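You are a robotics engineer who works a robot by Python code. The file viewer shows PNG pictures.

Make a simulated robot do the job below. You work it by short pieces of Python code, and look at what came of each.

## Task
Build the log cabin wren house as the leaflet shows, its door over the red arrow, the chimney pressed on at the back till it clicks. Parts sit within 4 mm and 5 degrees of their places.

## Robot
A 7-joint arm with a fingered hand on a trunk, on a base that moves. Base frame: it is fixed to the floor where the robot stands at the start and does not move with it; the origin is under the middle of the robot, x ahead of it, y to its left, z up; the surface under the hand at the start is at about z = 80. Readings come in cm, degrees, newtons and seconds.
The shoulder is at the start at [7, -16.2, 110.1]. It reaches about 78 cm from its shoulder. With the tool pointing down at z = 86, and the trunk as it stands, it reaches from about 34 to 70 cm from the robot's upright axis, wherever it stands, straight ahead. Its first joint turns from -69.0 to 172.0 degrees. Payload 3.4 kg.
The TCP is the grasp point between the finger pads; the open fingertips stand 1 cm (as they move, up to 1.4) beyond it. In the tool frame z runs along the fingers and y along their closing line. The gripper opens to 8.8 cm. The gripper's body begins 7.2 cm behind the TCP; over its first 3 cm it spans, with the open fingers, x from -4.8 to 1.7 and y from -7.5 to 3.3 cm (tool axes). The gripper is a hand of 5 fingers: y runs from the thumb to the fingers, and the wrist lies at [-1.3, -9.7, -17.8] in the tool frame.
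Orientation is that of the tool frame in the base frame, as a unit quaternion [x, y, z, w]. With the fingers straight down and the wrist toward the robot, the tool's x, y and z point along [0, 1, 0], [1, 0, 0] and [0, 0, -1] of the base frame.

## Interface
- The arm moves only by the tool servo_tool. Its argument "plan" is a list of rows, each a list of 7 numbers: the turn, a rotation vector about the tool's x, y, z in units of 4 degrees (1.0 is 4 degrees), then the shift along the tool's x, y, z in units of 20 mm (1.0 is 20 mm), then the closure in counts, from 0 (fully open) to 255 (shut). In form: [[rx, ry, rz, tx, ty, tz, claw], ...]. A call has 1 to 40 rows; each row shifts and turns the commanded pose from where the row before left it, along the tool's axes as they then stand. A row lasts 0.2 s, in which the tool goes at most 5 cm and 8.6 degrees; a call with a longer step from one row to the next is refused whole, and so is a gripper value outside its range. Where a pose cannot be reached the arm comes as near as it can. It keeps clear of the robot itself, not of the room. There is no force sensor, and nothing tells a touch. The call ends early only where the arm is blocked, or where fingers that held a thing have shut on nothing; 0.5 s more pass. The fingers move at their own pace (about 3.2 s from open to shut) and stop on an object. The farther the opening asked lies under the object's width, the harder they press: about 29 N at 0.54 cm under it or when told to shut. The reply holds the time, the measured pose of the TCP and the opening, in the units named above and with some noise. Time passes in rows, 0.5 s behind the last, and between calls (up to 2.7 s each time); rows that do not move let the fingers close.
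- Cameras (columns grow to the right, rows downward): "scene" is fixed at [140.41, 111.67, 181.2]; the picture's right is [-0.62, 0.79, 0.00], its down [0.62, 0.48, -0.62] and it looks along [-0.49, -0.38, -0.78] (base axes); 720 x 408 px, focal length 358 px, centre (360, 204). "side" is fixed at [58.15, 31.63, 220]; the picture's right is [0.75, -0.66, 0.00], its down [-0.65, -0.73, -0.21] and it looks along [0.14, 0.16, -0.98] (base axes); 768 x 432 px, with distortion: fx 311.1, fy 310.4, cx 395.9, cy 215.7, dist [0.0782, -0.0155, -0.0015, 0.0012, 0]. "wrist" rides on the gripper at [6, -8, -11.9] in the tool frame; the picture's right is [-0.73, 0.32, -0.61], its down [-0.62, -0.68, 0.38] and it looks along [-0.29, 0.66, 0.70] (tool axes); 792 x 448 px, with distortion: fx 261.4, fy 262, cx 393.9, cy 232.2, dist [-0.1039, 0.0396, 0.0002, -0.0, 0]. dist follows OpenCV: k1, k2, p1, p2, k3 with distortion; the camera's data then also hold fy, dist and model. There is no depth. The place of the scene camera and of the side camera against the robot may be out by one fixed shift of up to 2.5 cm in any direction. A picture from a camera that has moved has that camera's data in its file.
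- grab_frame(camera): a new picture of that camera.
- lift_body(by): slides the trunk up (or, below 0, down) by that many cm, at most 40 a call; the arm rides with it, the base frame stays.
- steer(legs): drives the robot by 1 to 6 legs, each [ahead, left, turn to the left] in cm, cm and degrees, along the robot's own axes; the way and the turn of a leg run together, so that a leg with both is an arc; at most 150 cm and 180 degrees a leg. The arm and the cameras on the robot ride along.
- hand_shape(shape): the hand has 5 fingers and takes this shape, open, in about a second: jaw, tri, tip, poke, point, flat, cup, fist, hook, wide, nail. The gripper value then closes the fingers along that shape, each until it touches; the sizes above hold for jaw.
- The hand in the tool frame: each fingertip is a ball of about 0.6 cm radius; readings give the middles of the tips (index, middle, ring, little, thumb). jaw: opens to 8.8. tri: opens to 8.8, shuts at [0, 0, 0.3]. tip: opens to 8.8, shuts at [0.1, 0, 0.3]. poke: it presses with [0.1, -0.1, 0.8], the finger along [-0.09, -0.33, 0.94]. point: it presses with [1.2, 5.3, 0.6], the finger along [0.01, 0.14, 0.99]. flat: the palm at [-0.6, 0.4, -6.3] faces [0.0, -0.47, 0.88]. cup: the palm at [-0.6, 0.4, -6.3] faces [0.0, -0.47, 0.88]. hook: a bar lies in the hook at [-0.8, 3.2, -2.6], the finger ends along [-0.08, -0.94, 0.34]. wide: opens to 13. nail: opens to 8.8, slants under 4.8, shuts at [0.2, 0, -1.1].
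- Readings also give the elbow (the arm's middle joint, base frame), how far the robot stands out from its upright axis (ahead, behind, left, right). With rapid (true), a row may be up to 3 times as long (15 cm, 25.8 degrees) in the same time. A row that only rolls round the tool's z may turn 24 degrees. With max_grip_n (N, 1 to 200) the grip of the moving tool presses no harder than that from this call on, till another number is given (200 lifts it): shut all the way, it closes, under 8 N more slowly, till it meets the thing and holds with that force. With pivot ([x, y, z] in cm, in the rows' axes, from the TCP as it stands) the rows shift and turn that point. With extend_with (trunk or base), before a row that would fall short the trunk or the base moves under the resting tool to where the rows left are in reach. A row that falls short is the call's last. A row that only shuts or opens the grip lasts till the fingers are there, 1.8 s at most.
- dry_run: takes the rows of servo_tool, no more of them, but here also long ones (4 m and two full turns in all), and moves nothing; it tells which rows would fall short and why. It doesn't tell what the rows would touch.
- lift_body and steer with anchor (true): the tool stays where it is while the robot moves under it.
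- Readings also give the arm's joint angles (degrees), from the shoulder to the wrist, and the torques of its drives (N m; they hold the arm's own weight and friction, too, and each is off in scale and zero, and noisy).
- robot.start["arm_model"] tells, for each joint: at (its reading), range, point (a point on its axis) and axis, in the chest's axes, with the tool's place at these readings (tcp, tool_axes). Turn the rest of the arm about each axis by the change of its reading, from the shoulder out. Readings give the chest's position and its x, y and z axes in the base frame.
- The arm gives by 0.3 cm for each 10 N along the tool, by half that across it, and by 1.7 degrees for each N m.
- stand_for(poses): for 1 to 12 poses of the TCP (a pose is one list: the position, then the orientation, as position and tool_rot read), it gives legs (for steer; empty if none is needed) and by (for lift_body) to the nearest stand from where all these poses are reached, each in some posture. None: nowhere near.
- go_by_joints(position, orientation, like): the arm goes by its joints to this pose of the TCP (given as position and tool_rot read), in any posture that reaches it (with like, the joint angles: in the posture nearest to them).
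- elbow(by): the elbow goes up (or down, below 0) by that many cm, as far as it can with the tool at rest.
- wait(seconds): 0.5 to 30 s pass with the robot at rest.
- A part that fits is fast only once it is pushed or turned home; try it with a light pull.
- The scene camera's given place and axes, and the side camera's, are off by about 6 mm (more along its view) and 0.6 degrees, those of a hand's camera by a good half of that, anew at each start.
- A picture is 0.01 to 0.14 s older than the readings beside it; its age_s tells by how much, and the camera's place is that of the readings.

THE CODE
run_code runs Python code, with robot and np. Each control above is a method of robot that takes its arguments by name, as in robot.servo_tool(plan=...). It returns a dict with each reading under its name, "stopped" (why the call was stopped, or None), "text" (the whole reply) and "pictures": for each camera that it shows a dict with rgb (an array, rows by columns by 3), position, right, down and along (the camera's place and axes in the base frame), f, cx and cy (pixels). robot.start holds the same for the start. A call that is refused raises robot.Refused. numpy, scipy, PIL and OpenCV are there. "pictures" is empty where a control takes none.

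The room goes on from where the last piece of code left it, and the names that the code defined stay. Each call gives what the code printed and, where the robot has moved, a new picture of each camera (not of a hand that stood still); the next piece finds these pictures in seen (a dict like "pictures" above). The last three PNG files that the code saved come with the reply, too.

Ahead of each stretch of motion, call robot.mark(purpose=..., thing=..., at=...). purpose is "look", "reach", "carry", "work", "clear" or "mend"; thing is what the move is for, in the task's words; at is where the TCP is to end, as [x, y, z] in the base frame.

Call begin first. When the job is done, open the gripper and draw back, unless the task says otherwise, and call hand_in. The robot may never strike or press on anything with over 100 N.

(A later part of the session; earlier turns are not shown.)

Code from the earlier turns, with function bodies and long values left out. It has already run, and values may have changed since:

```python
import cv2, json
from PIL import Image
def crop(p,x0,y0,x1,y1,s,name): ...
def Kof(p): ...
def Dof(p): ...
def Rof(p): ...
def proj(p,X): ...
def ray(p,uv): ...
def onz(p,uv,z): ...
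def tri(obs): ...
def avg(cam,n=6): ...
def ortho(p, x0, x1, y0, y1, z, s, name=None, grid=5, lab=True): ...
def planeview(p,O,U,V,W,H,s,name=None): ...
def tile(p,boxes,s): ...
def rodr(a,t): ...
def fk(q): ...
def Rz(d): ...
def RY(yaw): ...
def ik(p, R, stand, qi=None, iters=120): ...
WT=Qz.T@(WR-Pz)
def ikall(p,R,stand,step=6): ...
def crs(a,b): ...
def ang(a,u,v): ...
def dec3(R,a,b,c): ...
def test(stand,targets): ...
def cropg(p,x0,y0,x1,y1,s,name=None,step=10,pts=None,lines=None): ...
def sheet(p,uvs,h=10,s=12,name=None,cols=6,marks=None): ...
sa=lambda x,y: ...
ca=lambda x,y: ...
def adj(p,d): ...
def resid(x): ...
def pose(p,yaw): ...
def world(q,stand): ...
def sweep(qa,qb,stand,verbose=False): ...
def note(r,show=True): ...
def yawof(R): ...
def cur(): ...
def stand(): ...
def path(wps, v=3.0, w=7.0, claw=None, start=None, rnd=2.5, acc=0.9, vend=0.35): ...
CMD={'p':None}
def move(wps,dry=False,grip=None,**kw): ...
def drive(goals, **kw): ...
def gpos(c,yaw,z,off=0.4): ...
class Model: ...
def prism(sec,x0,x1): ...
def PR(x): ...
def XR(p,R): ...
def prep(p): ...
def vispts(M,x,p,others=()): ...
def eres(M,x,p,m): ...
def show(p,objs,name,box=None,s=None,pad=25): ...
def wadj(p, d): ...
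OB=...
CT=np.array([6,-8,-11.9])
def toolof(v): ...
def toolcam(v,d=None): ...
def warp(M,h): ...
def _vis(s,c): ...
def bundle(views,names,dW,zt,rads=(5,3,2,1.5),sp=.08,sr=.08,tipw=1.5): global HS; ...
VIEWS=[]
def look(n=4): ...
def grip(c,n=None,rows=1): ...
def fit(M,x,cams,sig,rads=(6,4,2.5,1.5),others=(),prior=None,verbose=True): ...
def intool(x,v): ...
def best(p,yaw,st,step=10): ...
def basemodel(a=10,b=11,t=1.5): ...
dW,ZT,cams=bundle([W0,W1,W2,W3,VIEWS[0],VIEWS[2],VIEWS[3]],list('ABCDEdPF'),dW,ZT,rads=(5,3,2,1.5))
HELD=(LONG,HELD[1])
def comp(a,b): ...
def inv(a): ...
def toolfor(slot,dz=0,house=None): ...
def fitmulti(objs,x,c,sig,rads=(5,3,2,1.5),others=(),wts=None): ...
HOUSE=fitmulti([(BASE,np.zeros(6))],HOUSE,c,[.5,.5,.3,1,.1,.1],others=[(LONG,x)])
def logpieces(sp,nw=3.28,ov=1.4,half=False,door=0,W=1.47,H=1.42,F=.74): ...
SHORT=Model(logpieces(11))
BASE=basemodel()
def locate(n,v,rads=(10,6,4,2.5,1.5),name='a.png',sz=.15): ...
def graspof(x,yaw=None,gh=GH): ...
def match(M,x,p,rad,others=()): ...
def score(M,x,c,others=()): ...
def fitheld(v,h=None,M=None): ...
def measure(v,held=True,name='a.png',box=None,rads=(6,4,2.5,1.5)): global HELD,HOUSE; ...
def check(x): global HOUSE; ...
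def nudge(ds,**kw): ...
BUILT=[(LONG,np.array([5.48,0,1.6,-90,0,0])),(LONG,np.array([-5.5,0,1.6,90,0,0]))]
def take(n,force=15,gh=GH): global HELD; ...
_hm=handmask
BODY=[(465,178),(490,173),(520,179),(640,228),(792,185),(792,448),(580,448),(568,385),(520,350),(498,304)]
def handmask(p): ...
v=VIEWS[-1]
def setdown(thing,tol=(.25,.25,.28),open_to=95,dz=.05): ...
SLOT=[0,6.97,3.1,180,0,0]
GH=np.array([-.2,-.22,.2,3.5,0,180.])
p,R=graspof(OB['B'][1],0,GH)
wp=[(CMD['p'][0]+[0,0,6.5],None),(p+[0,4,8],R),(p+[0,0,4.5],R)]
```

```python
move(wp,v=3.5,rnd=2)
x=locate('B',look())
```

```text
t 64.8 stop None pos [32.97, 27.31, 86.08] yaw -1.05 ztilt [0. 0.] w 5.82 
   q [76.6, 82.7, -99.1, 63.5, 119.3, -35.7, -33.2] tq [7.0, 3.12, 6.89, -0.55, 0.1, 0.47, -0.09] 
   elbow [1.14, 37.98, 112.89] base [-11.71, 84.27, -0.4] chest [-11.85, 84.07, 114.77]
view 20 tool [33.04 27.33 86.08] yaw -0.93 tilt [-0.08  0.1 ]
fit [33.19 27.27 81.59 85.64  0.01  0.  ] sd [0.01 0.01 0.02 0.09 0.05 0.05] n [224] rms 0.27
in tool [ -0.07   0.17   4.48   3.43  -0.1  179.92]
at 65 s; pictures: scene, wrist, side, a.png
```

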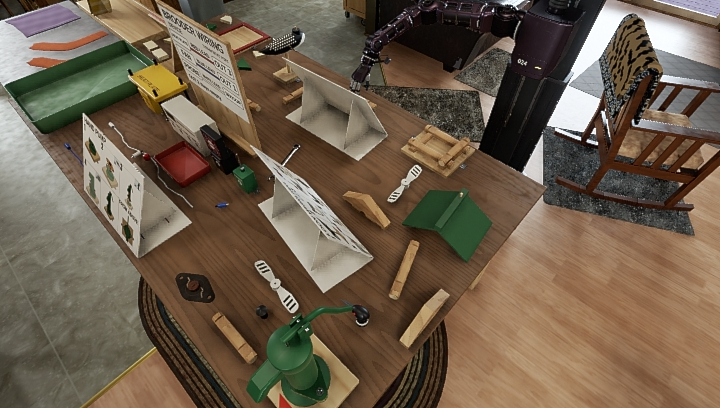

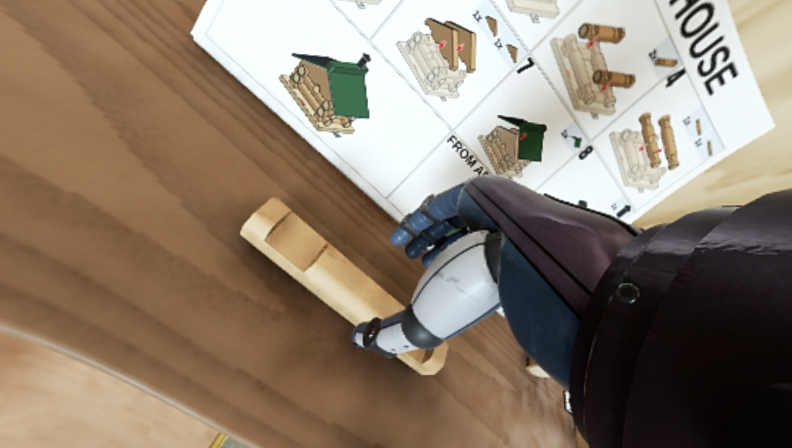

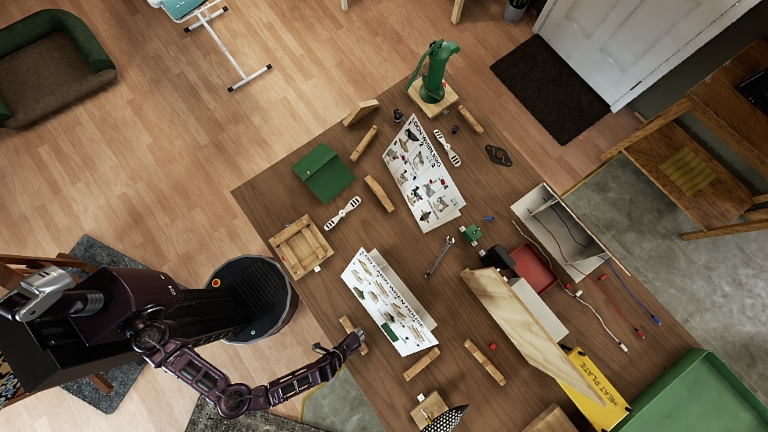

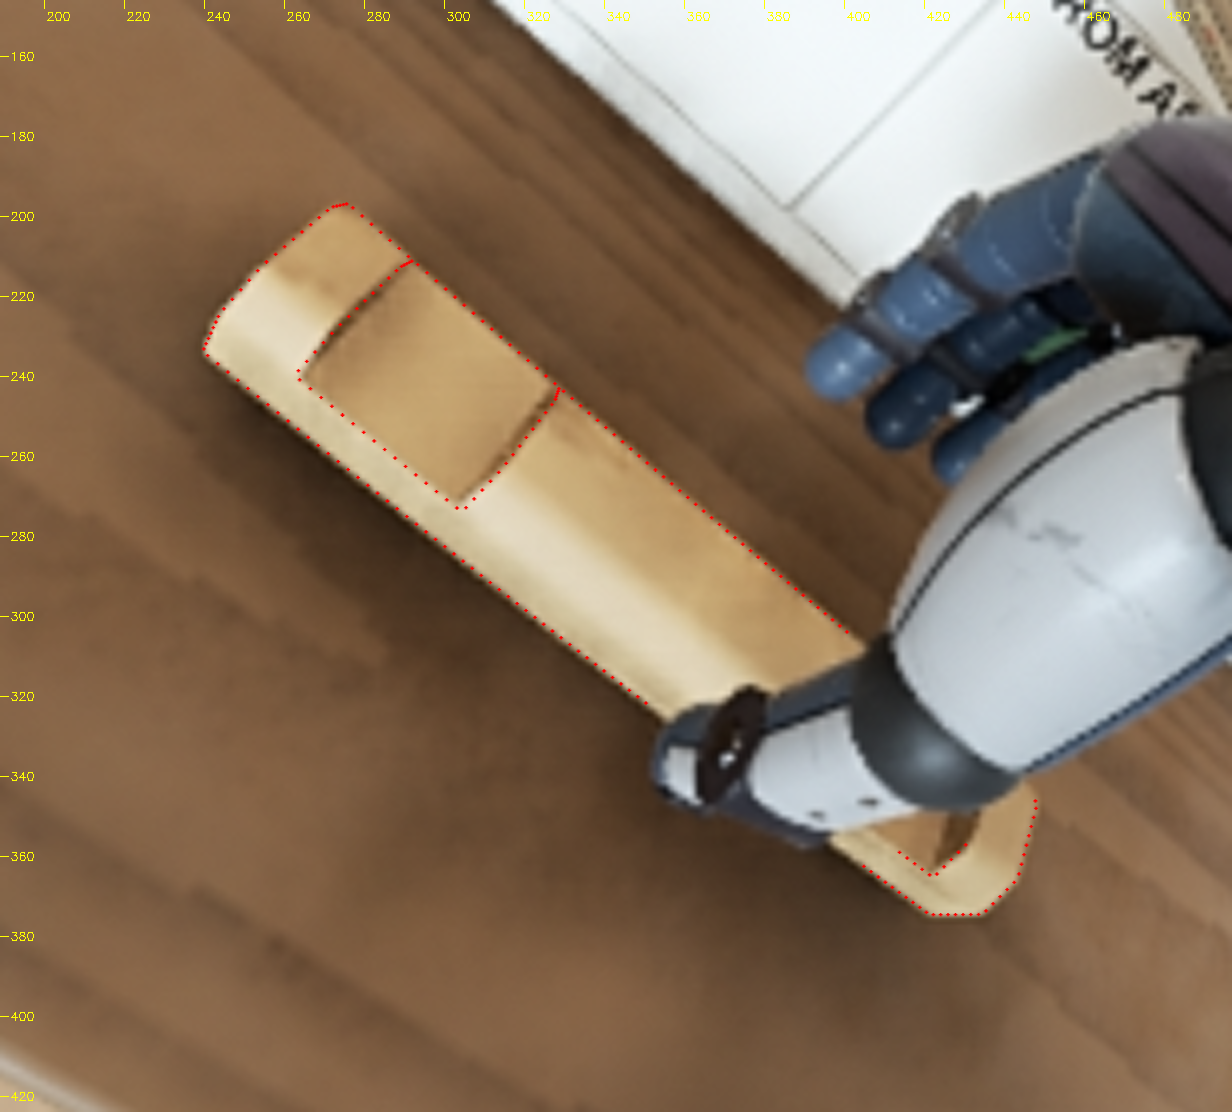

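```python
if take('B',gh=GH):
    HELD[1][3]=min(HELD[1][3],3.7)
    SLOT=[0,-7.03,3.12,180,0,0];p,R=toolfor(SLOT,1.6)
    robot.mark(purpose='carry',thing='short log',at=toolfor(SLOT)[0].tolist())
    wp=[(CMD['p'][0]+[0,0,9],None),(p+[0,0,4.3],R),(p,R)]
    move(wp,v=3.2)
    measure(look())
```

```text
t 65.8 stop None pos [33.4, 27.28, 81.78] yaw -0.97 ztilt [0. 0.] w 5.82 
   q [69.2, 78.8, -97.8, 58.6, 127.5, -31.6, -40.1] tq [8.58, 4.47, 6.39, -0.68, -0.01, 0.42, -0.02] 
   elbow [2.79, 38.19, 110.8] base [-11.71, 84.27, -0.4] chest [-11.85, 84.03, 114.22]
view 21 tool [33.48 27.34 81.77] yaw -0.84 tilt [-0.11  0.18]
fit [33.17 27.16 81.55 85.68  0.01  0.01] sd [0.01 0.01 0.02 0.07 0.05 0.05] n [246] rms 0.32
in tool [ -0.19  -0.31   0.21   3.47  -0.18 179.89]
t 68.0 stop None pos [33.39, 27.27, 81.83] yaw -0.97 ztilt [ 0.08 -0.08] w 1.86 
   q [69.3, 78.8, -97.9, 58.6, 127.3, -31.6, -39.9] tq [8.1, 4.41, 5.92, -0.48, 0.14, 0.26, -0.06] 
   elbow [2.79, 38.19, 110.8] base [-11.71, 84.27, -0.4] chest [-11.86, 84.04, 114.22]
   tips [[0.5, 1.54, 0.37], [-0.89, 1.46, 0.31], [-2.33, 1.4, 0.02], [-3.6, 1.13, -0.98], [0.09, -2.15, 0.27]]
view 22 tool [33.47 27.34 81.81] yaw -0.86 tilt [-0.11  0.12]
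  held 197 [ -0.14  -0.32   0.24   6.03  -0.1  180.8 ]
  held 197 [ -0.14  -0.32   0.24   6.03  -0.08 180.79]
  held 197 [ -0.14  -0.32   0.24   6.03  -0.09 180.79]
at 68 s; pictures: scene, wrist, side, b.png
```

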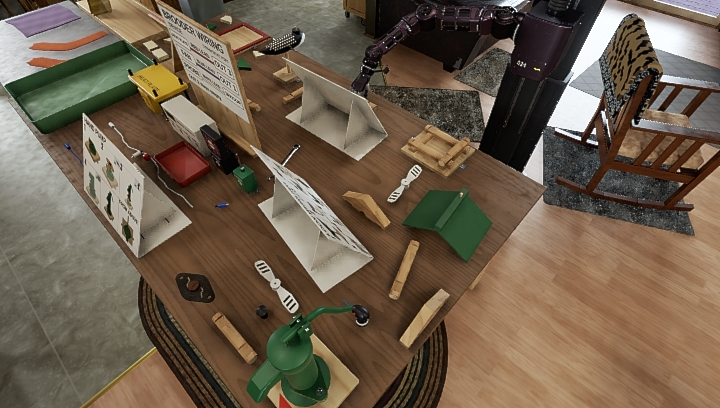

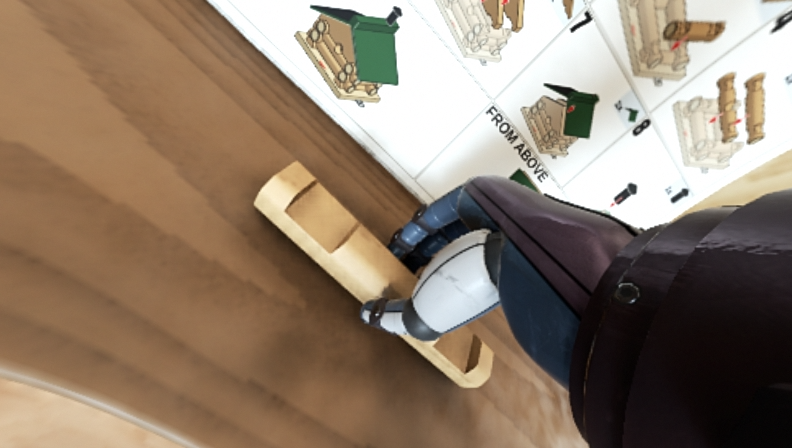

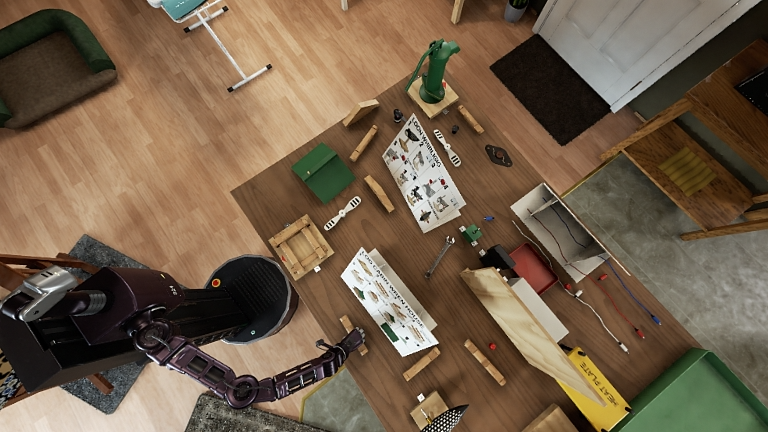

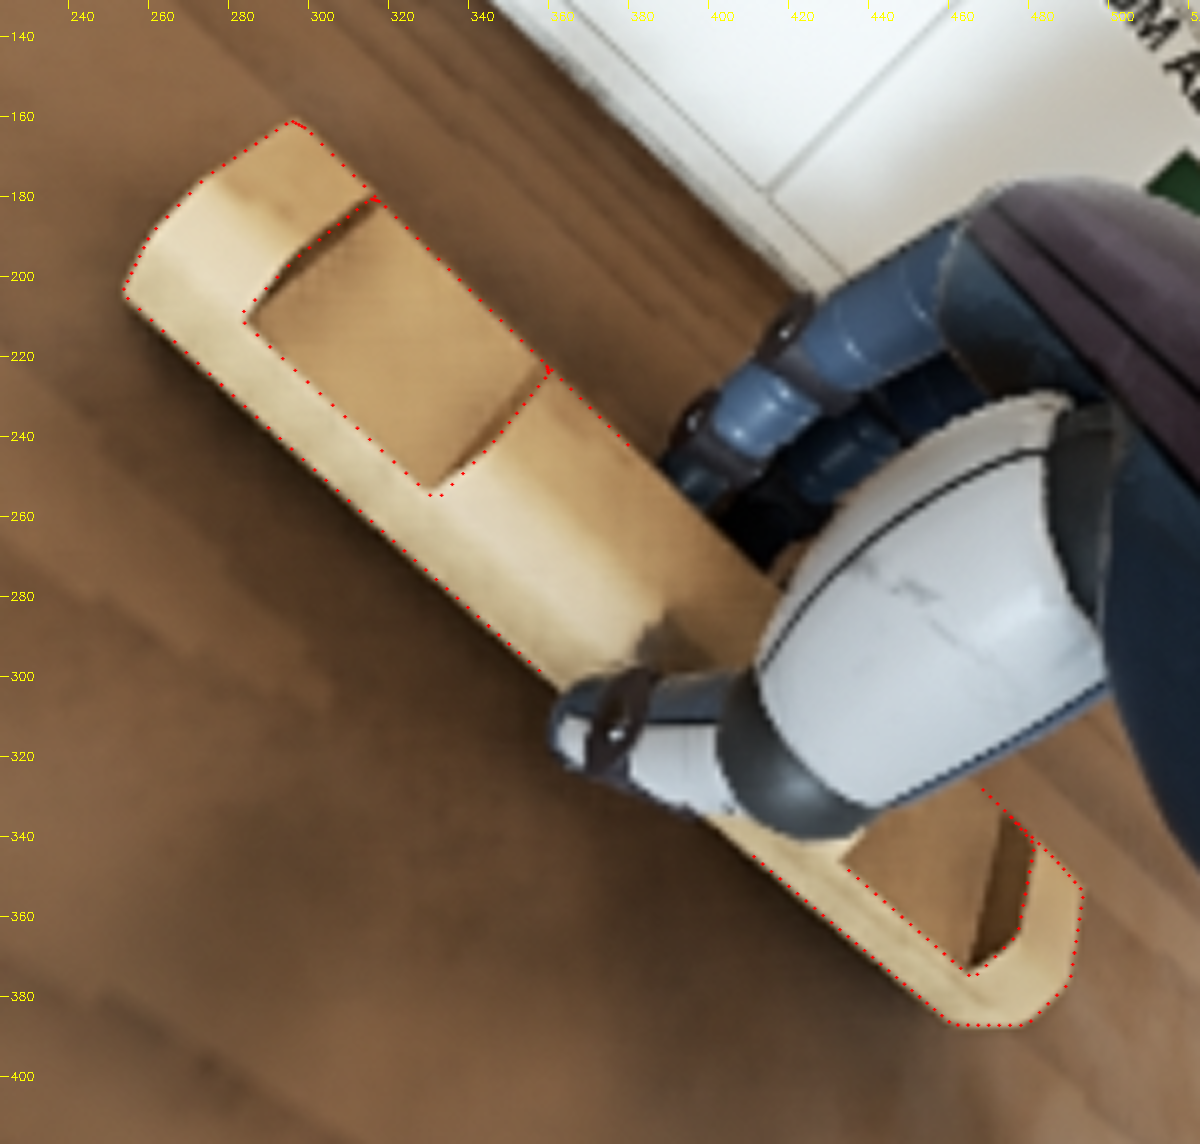

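```python
HELD[1][3]=3.7
SLOT=[0,-7.03,3.12,180,0,0];p,R=toolfor(SLOT,1.6)
robot.mark(purpose='carry',thing='short log',at=toolfor(SLOT)[0].tolist())
wp=[(CMD['p'][0]+[0,0,9],None),(p+[0,0,4.3],R),(p,R)]
move(wp,v=3.2)
measure(look())
```

```text
t 72.3 stop None pos [38.58, 64.25, 86.56] yaw 88.85 ztilt [0.01 0.92] w 1.87 
   q [79.3, 52.5, -92.8, 79.4, 122.7, -63.1, -74.5] tq [14.47, 1.33, 7.65, 1.34, 0.35, 0.15, -0.03] 
   elbow [15.59, 45.2, 109.9] base [-11.71, 84.27, -0.4] chest [-11.82, 84.05, 114.1]
view 23 tool [38.63 64.2  86.46] yaw 88.78 tilt [-0.11  0.77]
  held 167 [ -0.12  -0.39   0.21   6.2    0.09 179.65]
  held 166 [ -0.12  -0.39   0.21   6.2    0.08 179.65]
  held 166 [ -0.12  -0.39   0.21   6.19   0.09 179.64]
house [39.16 70.72 81.52 -4.69 -0.06 -0.02] sd [0.01 0.01 0.01 0.04 0.07 0.06] n [391, 83, 186, 149] rms 0.35
held in house frame [  0.15  -6.93   4.73 177.27  -0.36  -1.11]
at 72 s; pictures: scene, wrist, side, a.png
```

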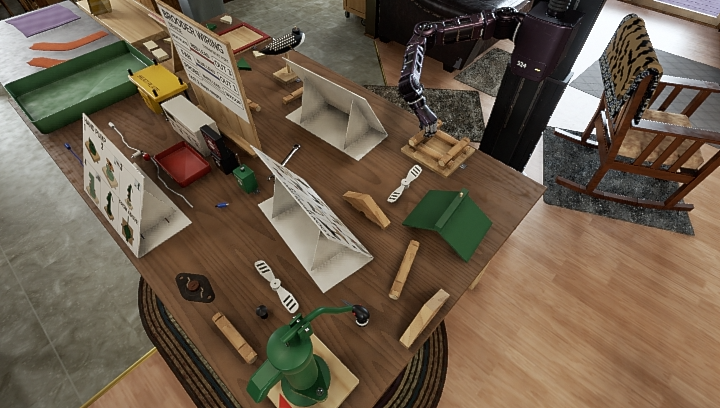

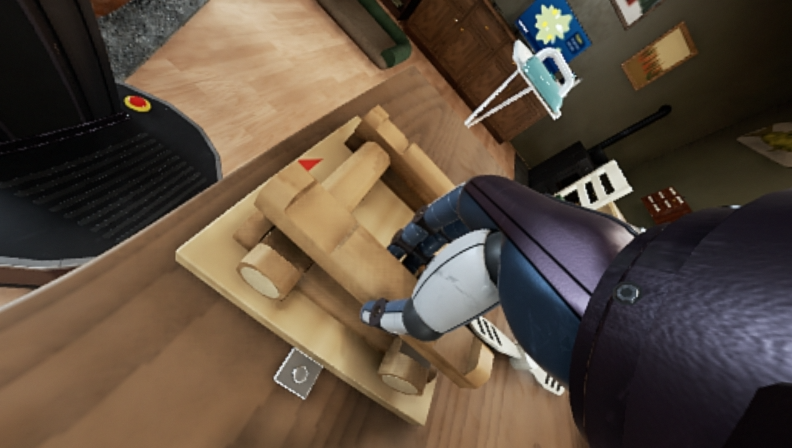

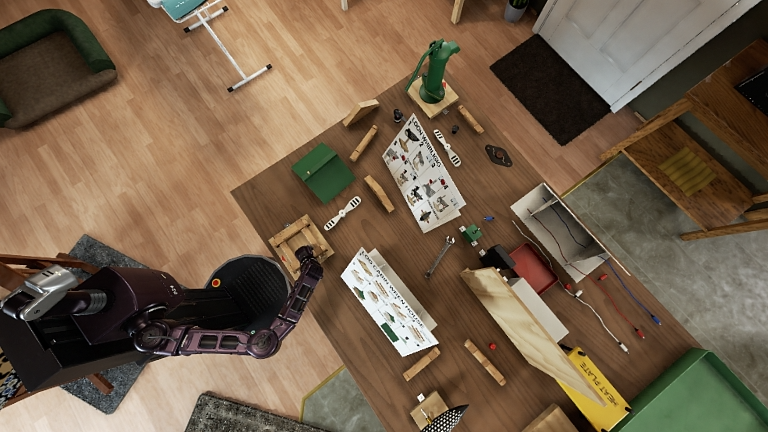

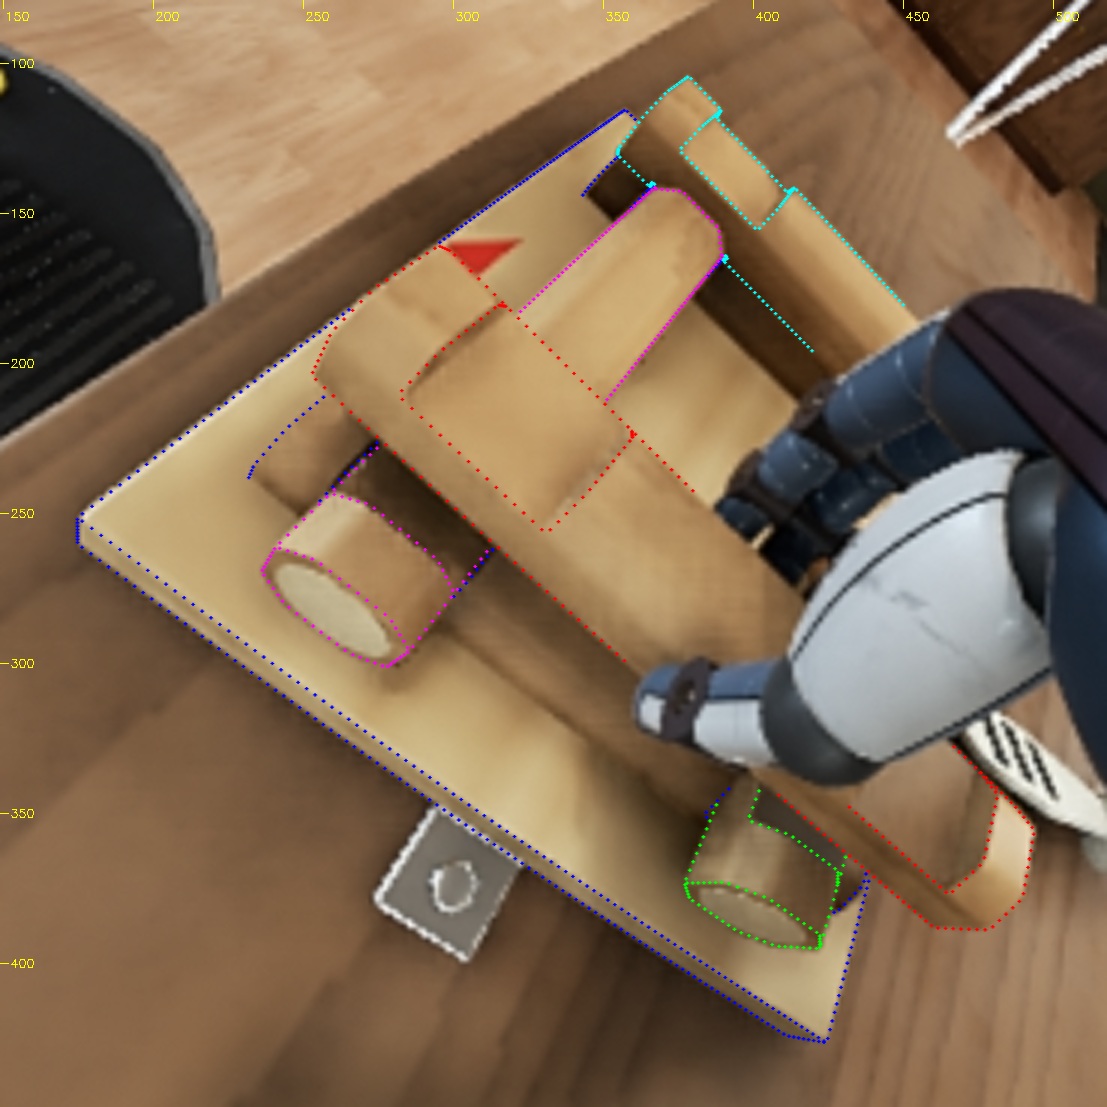

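```python
def err():
    x=comp(inv(HOUSE),comp(XR(*CMD['p']),HELD[1]));e=x-np.array(SLOT);e[3]=(e[3]+180)%360-180;return x,e
def setdown(thing,tol=(.25,.25,.28),open_to=95,dz=.05,zmid=1.15):
    x,e=err()
    if np.abs(e[:2]).max()>.15 or abs(e[3])>1:
        move([toolfor(SLOT,zmid)],v=.6,acc=.4,vend=.2,w=3);measure(look(),name='b.png');x,e=err()
        if np.abs(e[:2]).max()>.25 or abs(e[3])>1.5: print('OFF',e);return False
    p,R=toolfor(SLOT,dz);h=CMD['p'][0][2]-p[2]
    r=move([(p+[0,0,max(.95,h-.5)],R),(p,R)],v=.5,acc=.3,vend=.15,rnd=.1,w=3)
    v=look();measure(v);x,e=err()
    if r['stopped'] or (np.abs(e[:3])>tol).any() or np.abs(e[3:5]).max()>1.8:
        print('NOT RELEASED',e);return False
    robot.mark(purpose='clear',thing=thing,at=(p+[0,0,7]).tolist())
    grip(open_to);check(x);return True
ok=setdown('short log')
```

```text
t 73.0 stop None pos [38.38, 64.13, 86.11] yaw 91.49 ztilt [ 0.23 -0.23] w 1.87 
   q [79.1, 51.9, -93.0, 79.0, 121.8, -64.2, -76.4] tq [13.76, 0.84, 7.76, 0.55, 0.48, 0.02, -0.08] 
   elbow [15.91, 45.51, 109.89] base [-11.71, 84.27, -0.4] chest [-11.82, 84.07, 114.1]
view 24 tool [38.41 64.19 85.96] yaw 91.39 tilt [ 0.19 -0.31]
  held 170 [ -0.14  -0.38   0.24   6.27  -0.   179.45]
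  held 169 [ -0.14  -0.38   0.23   6.29  -0.02 179.44]
  held 169 [ -0.14  -0.38   0.23   6.28  -0.02 179.41]
house [39.11 70.82 81.49 -4.67  0.01  0.02] sd [0.01 0.01 0.01 0.04 0.07 0.06] n [376, 79, 186, 159] rms 0.36
held in house frame [  0.02  -7.03   4.23 179.79   0.23  -0.24]
t 73.9 stop None pos [38.37, 64.04, 85.02] yaw 91.83 ztilt [ 0.23 -0.34] w 1.87 
   q [77.8, 51.2, -92.7, 77.5, 121.9, -64.1, -78.0] tq [13.99, 1.21, 7.41, 0.76, 0.36, 0.22, -0.01] 
   elbow [16.05, 45.82, 109.38] base [-11.71, 84.27, -0.4] chest [-11.83, 84.05, 114.1]
view 25 tool [38.51 64.12 85.02] yaw 91.91 tilt [ 0.25 -0.34]
  held 154 [ -0.13  -0.38   0.22   6.26  -0.05 179.3 ]
  held 154 [ -0.13  -0.38   0.22   6.26  -0.06 179.3 ]
  held 153 [ -0.13  -0.38   0.22   6.26  -0.06 179.3 ]
house [39.16 70.78 81.52 -4.63 -0.07 -0.11] sd [0.01 0.01 0.01 0.04 0.07 0.06] n [378, 73, 195, 157] rms 0.37
held in house frame [   0.07   -7.05    3.26 -179.71    0.26   -0.49]
t 75.2 stop None pos [38.36, 64.03, 85.04] yaw 91.83 ztilt [ 0.23 -0.34] w 5.45 
   q [77.8, 51.2, -92.7, 77.6, 121.9, -64.1, -78.0] tq [13.95, 1.2, 7.38, 0.78, 0.42, 0.1, -0.08] 
   elbow [16.05, 45.82, 109.38] base [-11.71, 84.27, -0.4] chest [-11.84, 84.06, 114.1]
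   tips [[0.56, 3.33, 0.42], [-0.84, 3.38, 0.3], [-2.27, 3.35, 0.01], [-3.56, 3.47, -1.03], [0.01, -3.43, 0.2]]
view 26 tool [38.5  64.12 85.03] yaw 91.90 tilt [ 0.25 -0.36]
fit [ 38.62  63.7   84.75 175.82  -0.26  -0.05] sd [0.01 0.02 0.03 0.17 0.24 0.5 ] n [203] rms 0.33
house [39.16 70.79 81.51 -4.64 -0.05 -0.11] sd [0.01 0.01 0.01 0.04 0.07 0.06] n [372, 60, 175, 150] rms 0.34
placed at [   0.04   -7.12    3.23 -179.54   -0.31   -0.16]
at 75 s; pictures: scene, wrist, side, b.png, a.png
```

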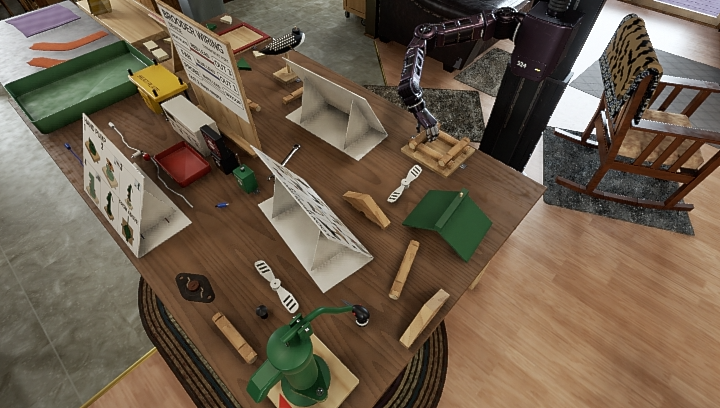

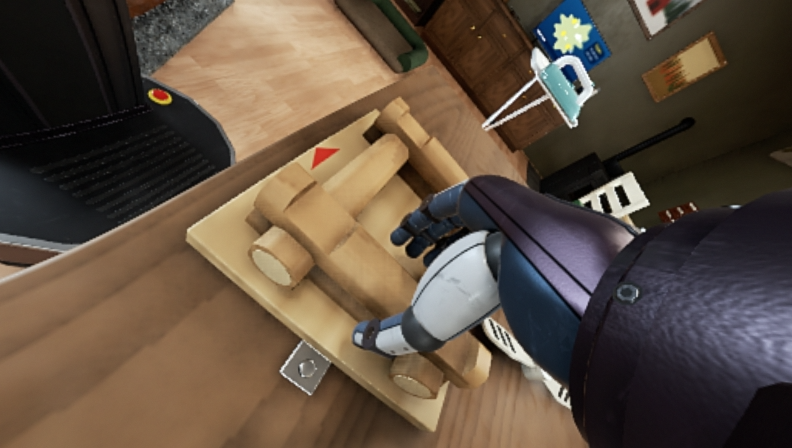

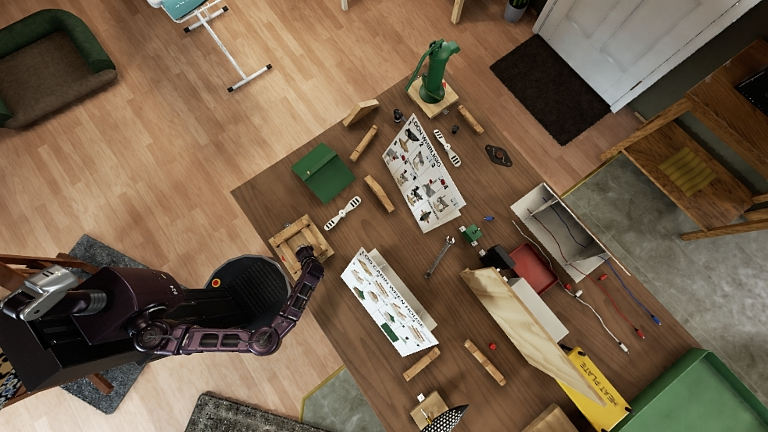

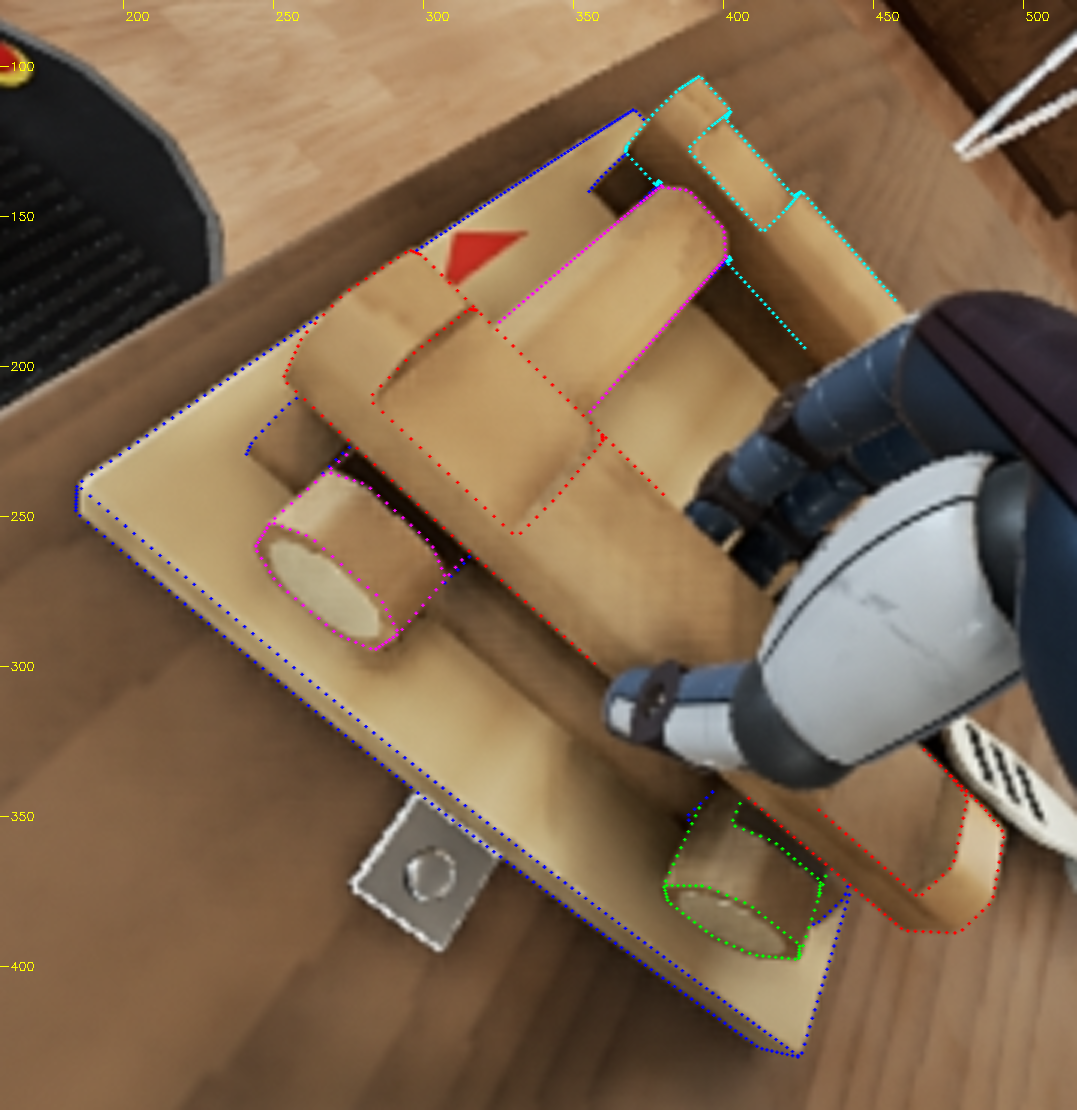

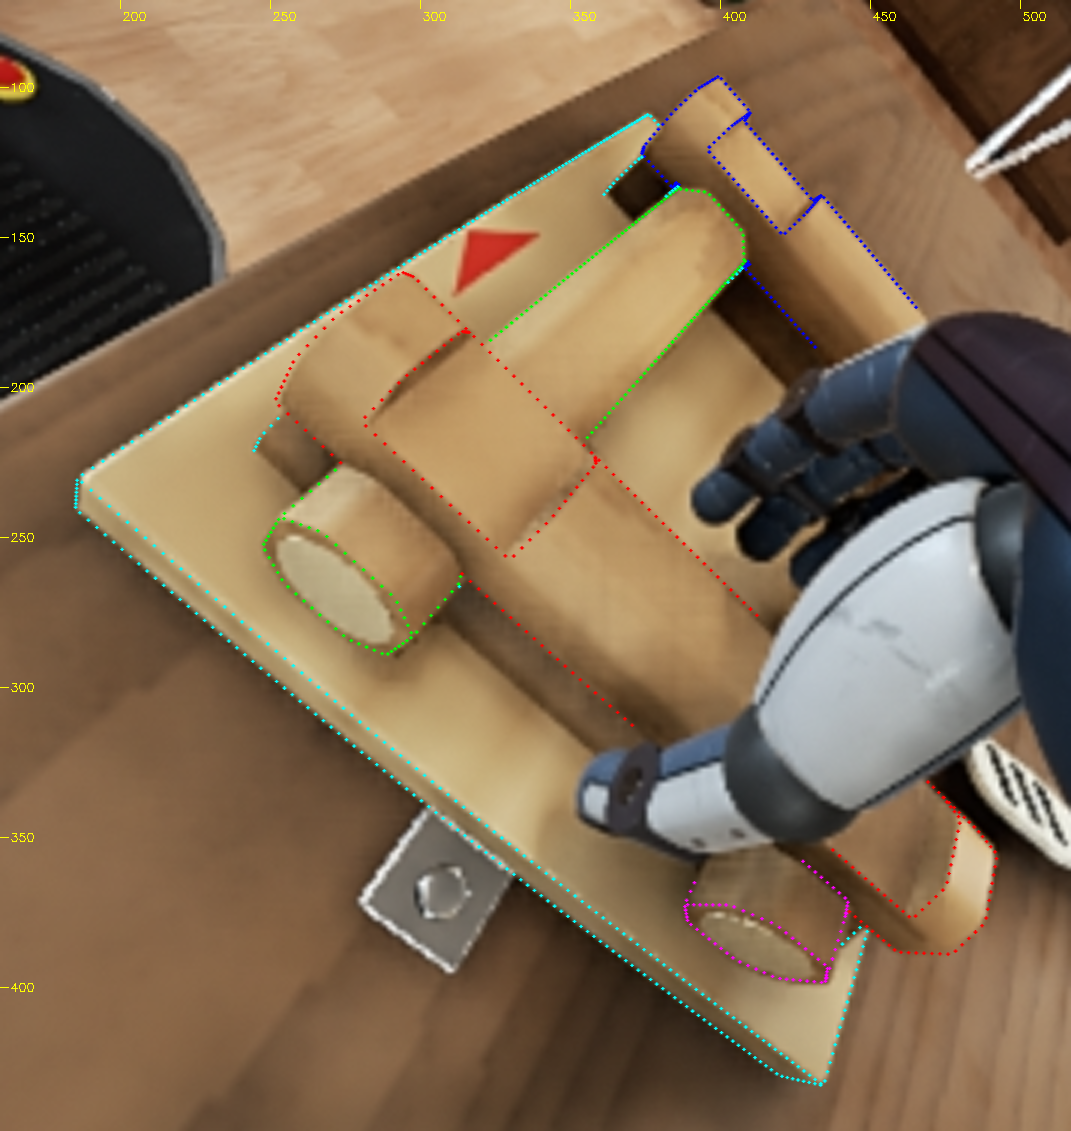

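```python
BUILT[-1]=(SHORT,np.array([.04,-7.04,3.16,180.3,0,0]))
robot.mark(purpose='reach',thing='door log',at=[66.6,-14.3,81.8])
p=CMD['p'][0]
r=move([(p+[0,0,6],None),((39.5,63.5,104.5),4)],v=3.5,rnd=2)
if not r['stopped']:
    VH=look()
    note(robot.lift_body(by=8))
    drive([(16,6,0)])
    v=look();x=locate('E',v,rads=(5,3,2,1.5))
def survey(v,name='b.png',idx=None):
    c=wadj(v,dW);H=fitmulti([(BASE,np.zeros(6))]+BUILT,np.r_[HOUSE[:4],0,0],c,[.5,.5,.3,1,.1,.1])
    W=[(M,comp(H,o)) for M,o in BUILT+[(BASE,np.zeros(6))]]
    for i in (range(len(BUILT)) if idx is None else idx):
        x=fit(W[i][0],W[i][1],c,[.3,.3,.2,1,1,1],others=W[:i]+W[i+1:],rads=(2.5,1.5),verbose=False);print(i,comp(inv(H),x))
    show(c,W,name)
survey(VH)
```

```text
t 79.1 stop None pos [39.34, 63.5, 104.59] yaw 3.97 ztilt [-0.08  0.08] w 5.45 
   q [111.3, 59.9, -100.1, 113.4, 74.3, -69.7, 53.1] tq [11.94, -2.79, 7.62, -0.88, -0.55, 0.21, -0.05] 
   elbow [11.77, 42.4, 119.96] base [-11.71, 84.27, -0.4] chest [-11.9, 84.21, 114.12]
view 27 tool [ 39.55  63.57 104.53] yaw 4.01 tilt [-0.14  0.18]
t 80.6 stop None pos [39.29, 63.54, 112.47] yaw 4.13 ztilt [-0.08  0.08] w 5.45 
   q [111.9, 59.9, -101.0, 113.5, 74.4, -69.3, 53.1] tq [12.29, -2.25, 7.98, -0.98, -0.43, 0.24, -0.09] 
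   elbow [11.39, 42.45, 128.24] base [-11.71, 84.27, -0.4] chest [-11.9, 84.04, 122.07]
legs [[28.1, -78.0, 0.3]]
t 85.5 stop None pos [66.9, -14.5, 112.72] yaw 4.62 ztilt [-0.16 -0.01] w 5.45 
   q [112.0, 59.8, -100.9, 113.5, 74.4, -69.4, 53.2] tq [11.16, -1.84, 7.82, -1.04, -0.52, 0.34, -0.1] 
   elbow [39.59, -35.55, 128.28] base [15.8, 5.83, 0.2] chest [15.64, 5.58, 122.18]
view 28 tool [ 67.08 -14.45 112.56] yaw 4.74 tilt [-0.12 -0.02]
fit [ 66.41 -15.55  81.43  91.47  -0.    -0.01] sd [0.02 0.02 0.09 0.14 0.05 0.05] n [386] rms 0.33
in tool [ -1.03  -0.7   31.14   3.27   0.02 179.87]
house [39.25 70.81 81.51 -4.76  0.04  0.07] sd [0.   0.01 0.02 0.04 0.07 0.08] n [385, 198, 211, 261, 306] rms 0.29
0 [  5.5   -0.01   1.6  -89.65  -0.32   0.07]
1 [-5.5  -0.04  1.69 90.06  0.22 -0.41]
2 [   0.      6.96    3.17 -179.87   -0.02   -0.11]
3 [   0.06   -7.06    3.08 -179.55    0.42    2.02]
at 85 s; pictures: scene, wrist, side, a.png, b.png
```

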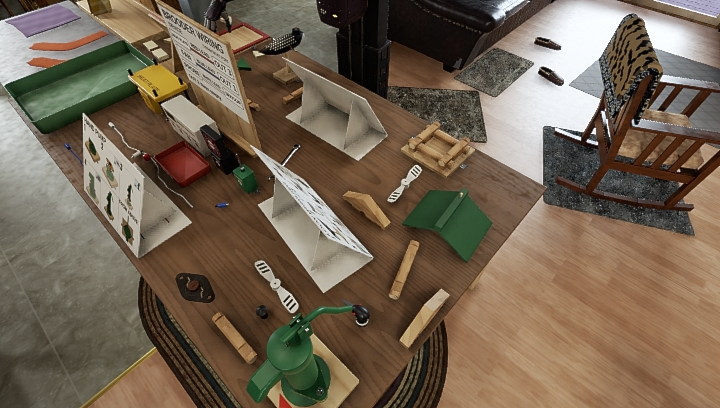

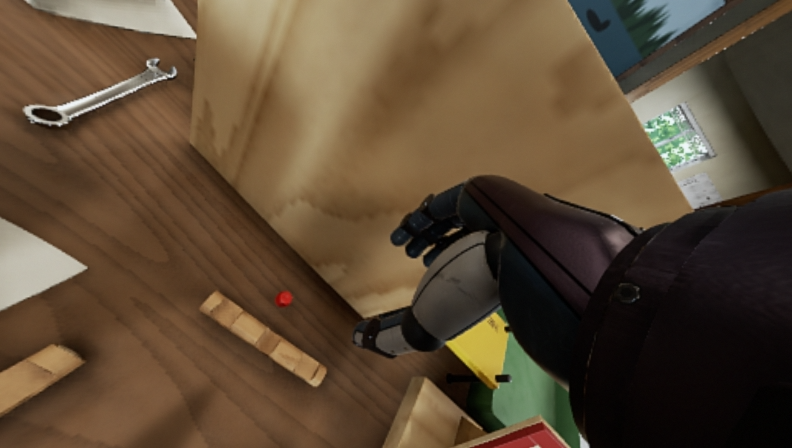

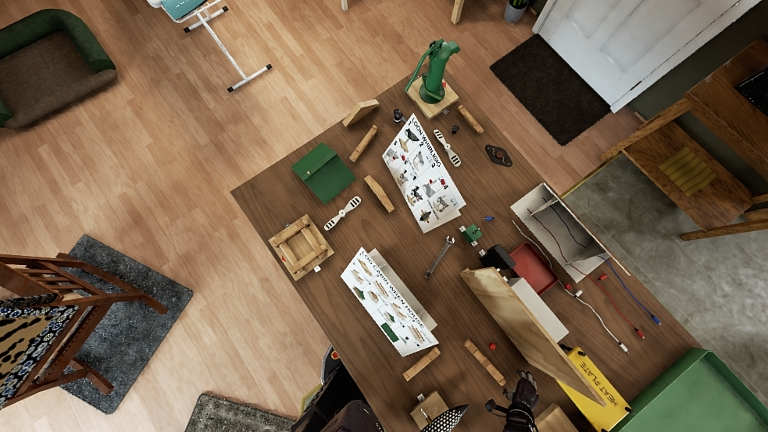

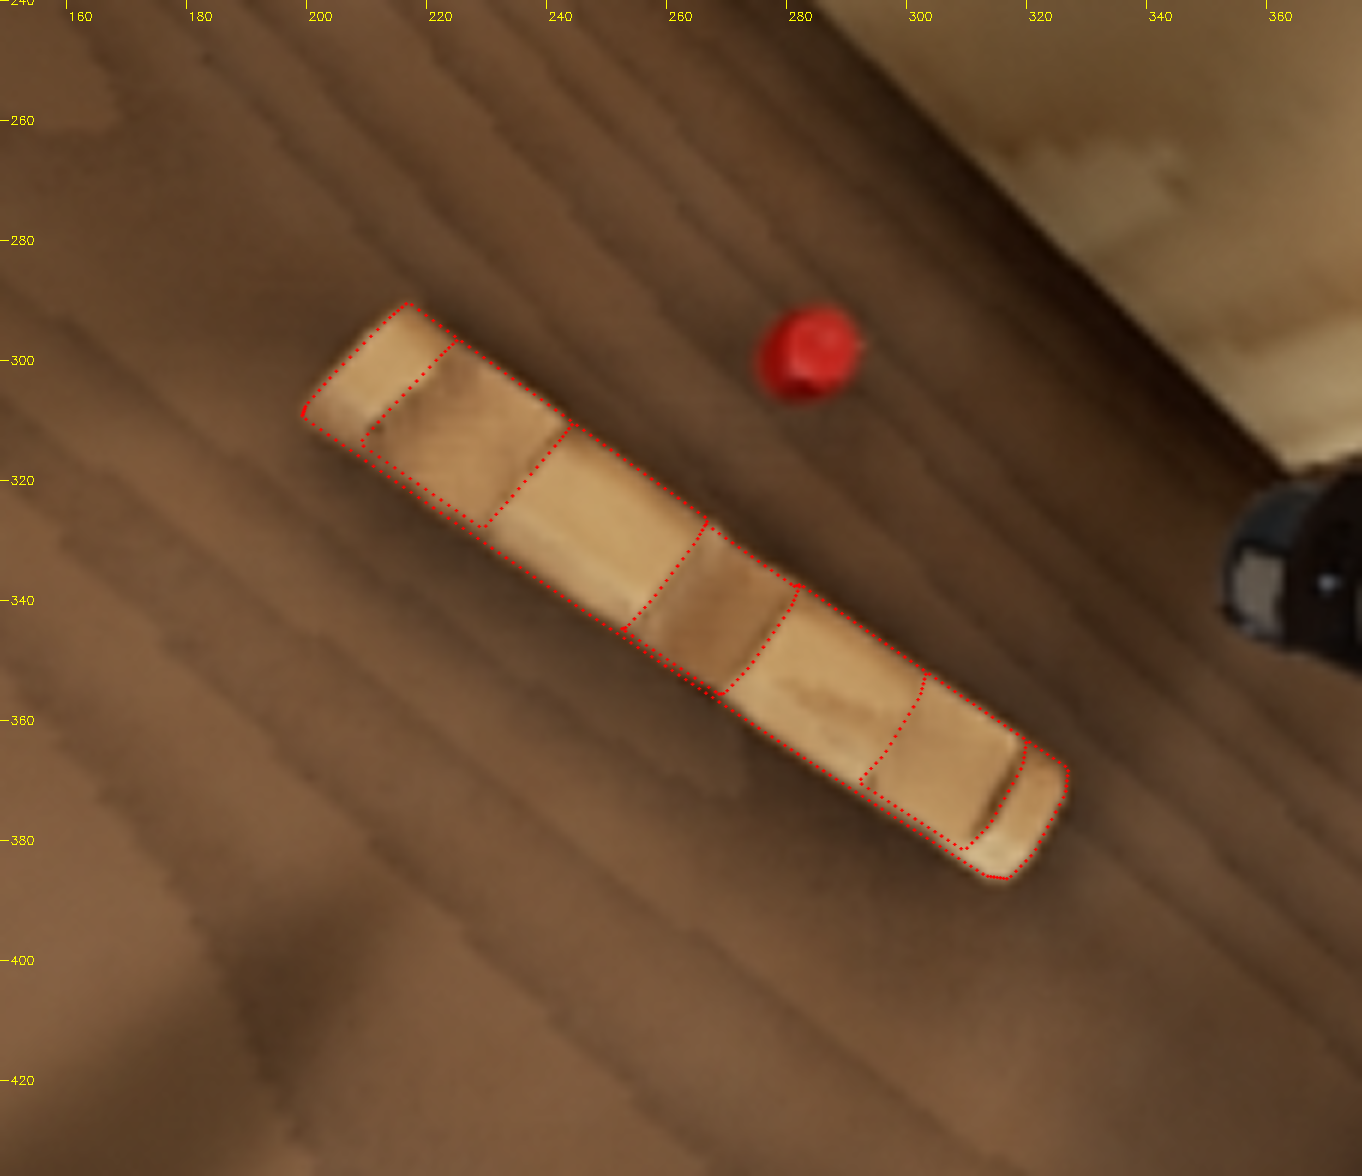

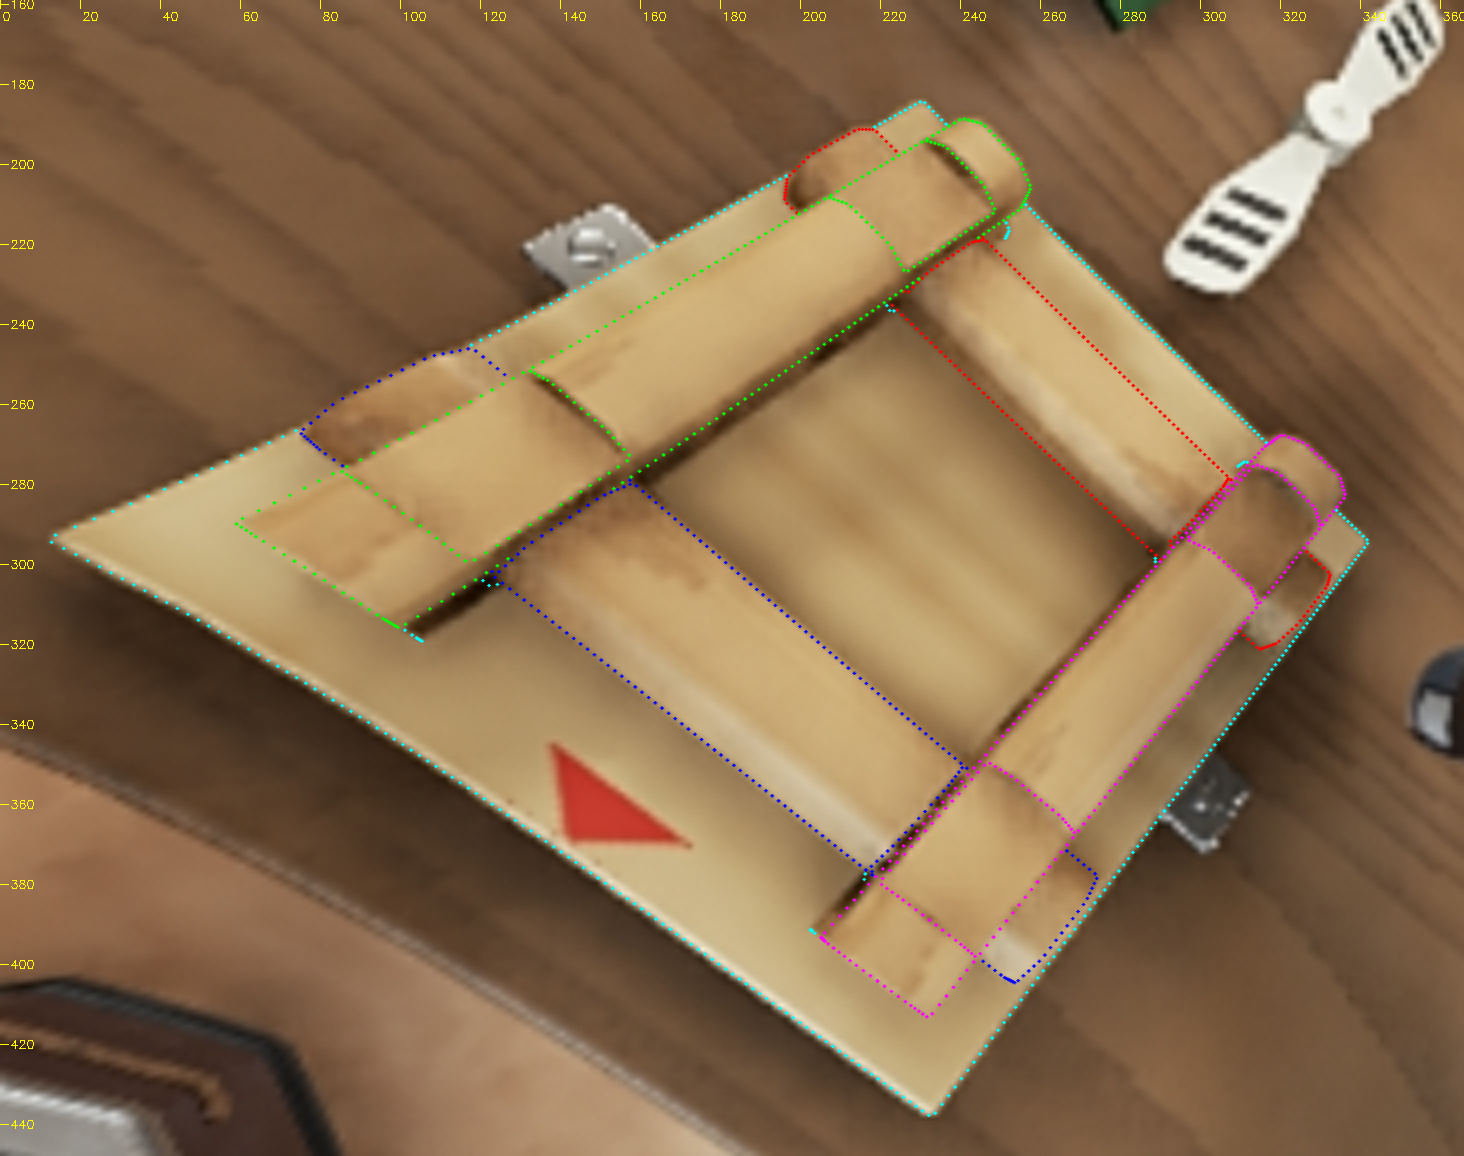

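```python
GE=np.array([-1.2,-.22,.2,3.5,0,172.])
p,R=graspof(OB['E'][1],gh=GE);print(p,'wrist',p+R@WT,'cam',p+R@CT)
tail=np.array([51.8,-15.5,98.5])
def segd(X,a,b):
    t=np.clip((X-a)@(b-a)/((b-a)@(b-a)),0,1);return np.linalg.norm(X-a-t*(b-a))
for a in ikall(p,R,stand(),10):
    if a[2][5]<0 and 70<a[1]<130: print(a[1],a[2].round(0),a[3],'%.1f'%segd(tail,a[3],p+R@WT))
wp=[(p+[0,0,14],R),(p+[0,0,4.5],R)]
move(wp+[(p,R)],dry=True)
move(wp,v=3.2,claw=105)
v=look();x=locate('E',v,rads=(8,5,3,2,1.5))
Sn=avg('side',4);Cn=avg('scene',4)
Image.fromarray(np.hstack([cropg(Sn,420,330,530,432,8),cropg(Cn,210,10,320,112,8)])).save('b.png')
```

```text
[ 66.55 -14.33  81.6 ] wrist [ 59.58 -16.36 100.56] cam [59.8  -9.   94.55]
80 [ 45.  48. -68.  94.  40. -57.  46.] [ 39.33 -31.8  106.98] 6.4
90 [ 55.  50. -83.  94.  42. -52.  53.] [ 40.89 -32.33 109.79] 6.9
100 [ 65.  50. -98.  94.  43. -46.  61.] [ 42.54 -32.31 112.6 ] 7.3
110 [  75.   48. -113.   94.   43.  -41.   69.] [ 44.23 -31.72 115.33] 7.6
120 [  84.   45. -127.   94.   42.  -36.   79.] [ 45.91 -30.59 117.88] 7.8
13 every row is in reach
fingertips at the last pose, as now bent (base frame): [[69.7, -13.6, 80.7], [69.8, -15.0, 80.8], [70.0, -16.4, 81.1], [70.2, -17.6, 82.1], [63.1, -14.7, 81.8]]
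t 88.2 stop None pos [66.46, -14.37, 85.95] yaw 5.16 ztilt [-8.01 -0.12] w 5.11 
   q [80.9, 51.9, -112.1, 100.6, 48.3, -45.9, 65.8] tq [12.77, 1.41, 7.11, 0.96, -0.55, 0.25, -0.03] 
   elbow [43.14, -32.68, 117.62] base [15.8, 5.83, 0.2] chest [15.77, 5.53, 122.02]
view 29 tool [ 66.51 -14.4   85.94] yaw 5.16 tilt [-8.13 -0.12]
fit [ 66.29 -15.45  81.55  91.47   0.02  -0.  ] sd [0.01 0.01 0.02 0.08 0.05 0.05] n [283] rms 0.35
in tool [ -1.08   0.31   4.39   3.65  -0.11 171.84]
at 88 s; pictures: scene, wrist, side, a.png, b.png
```

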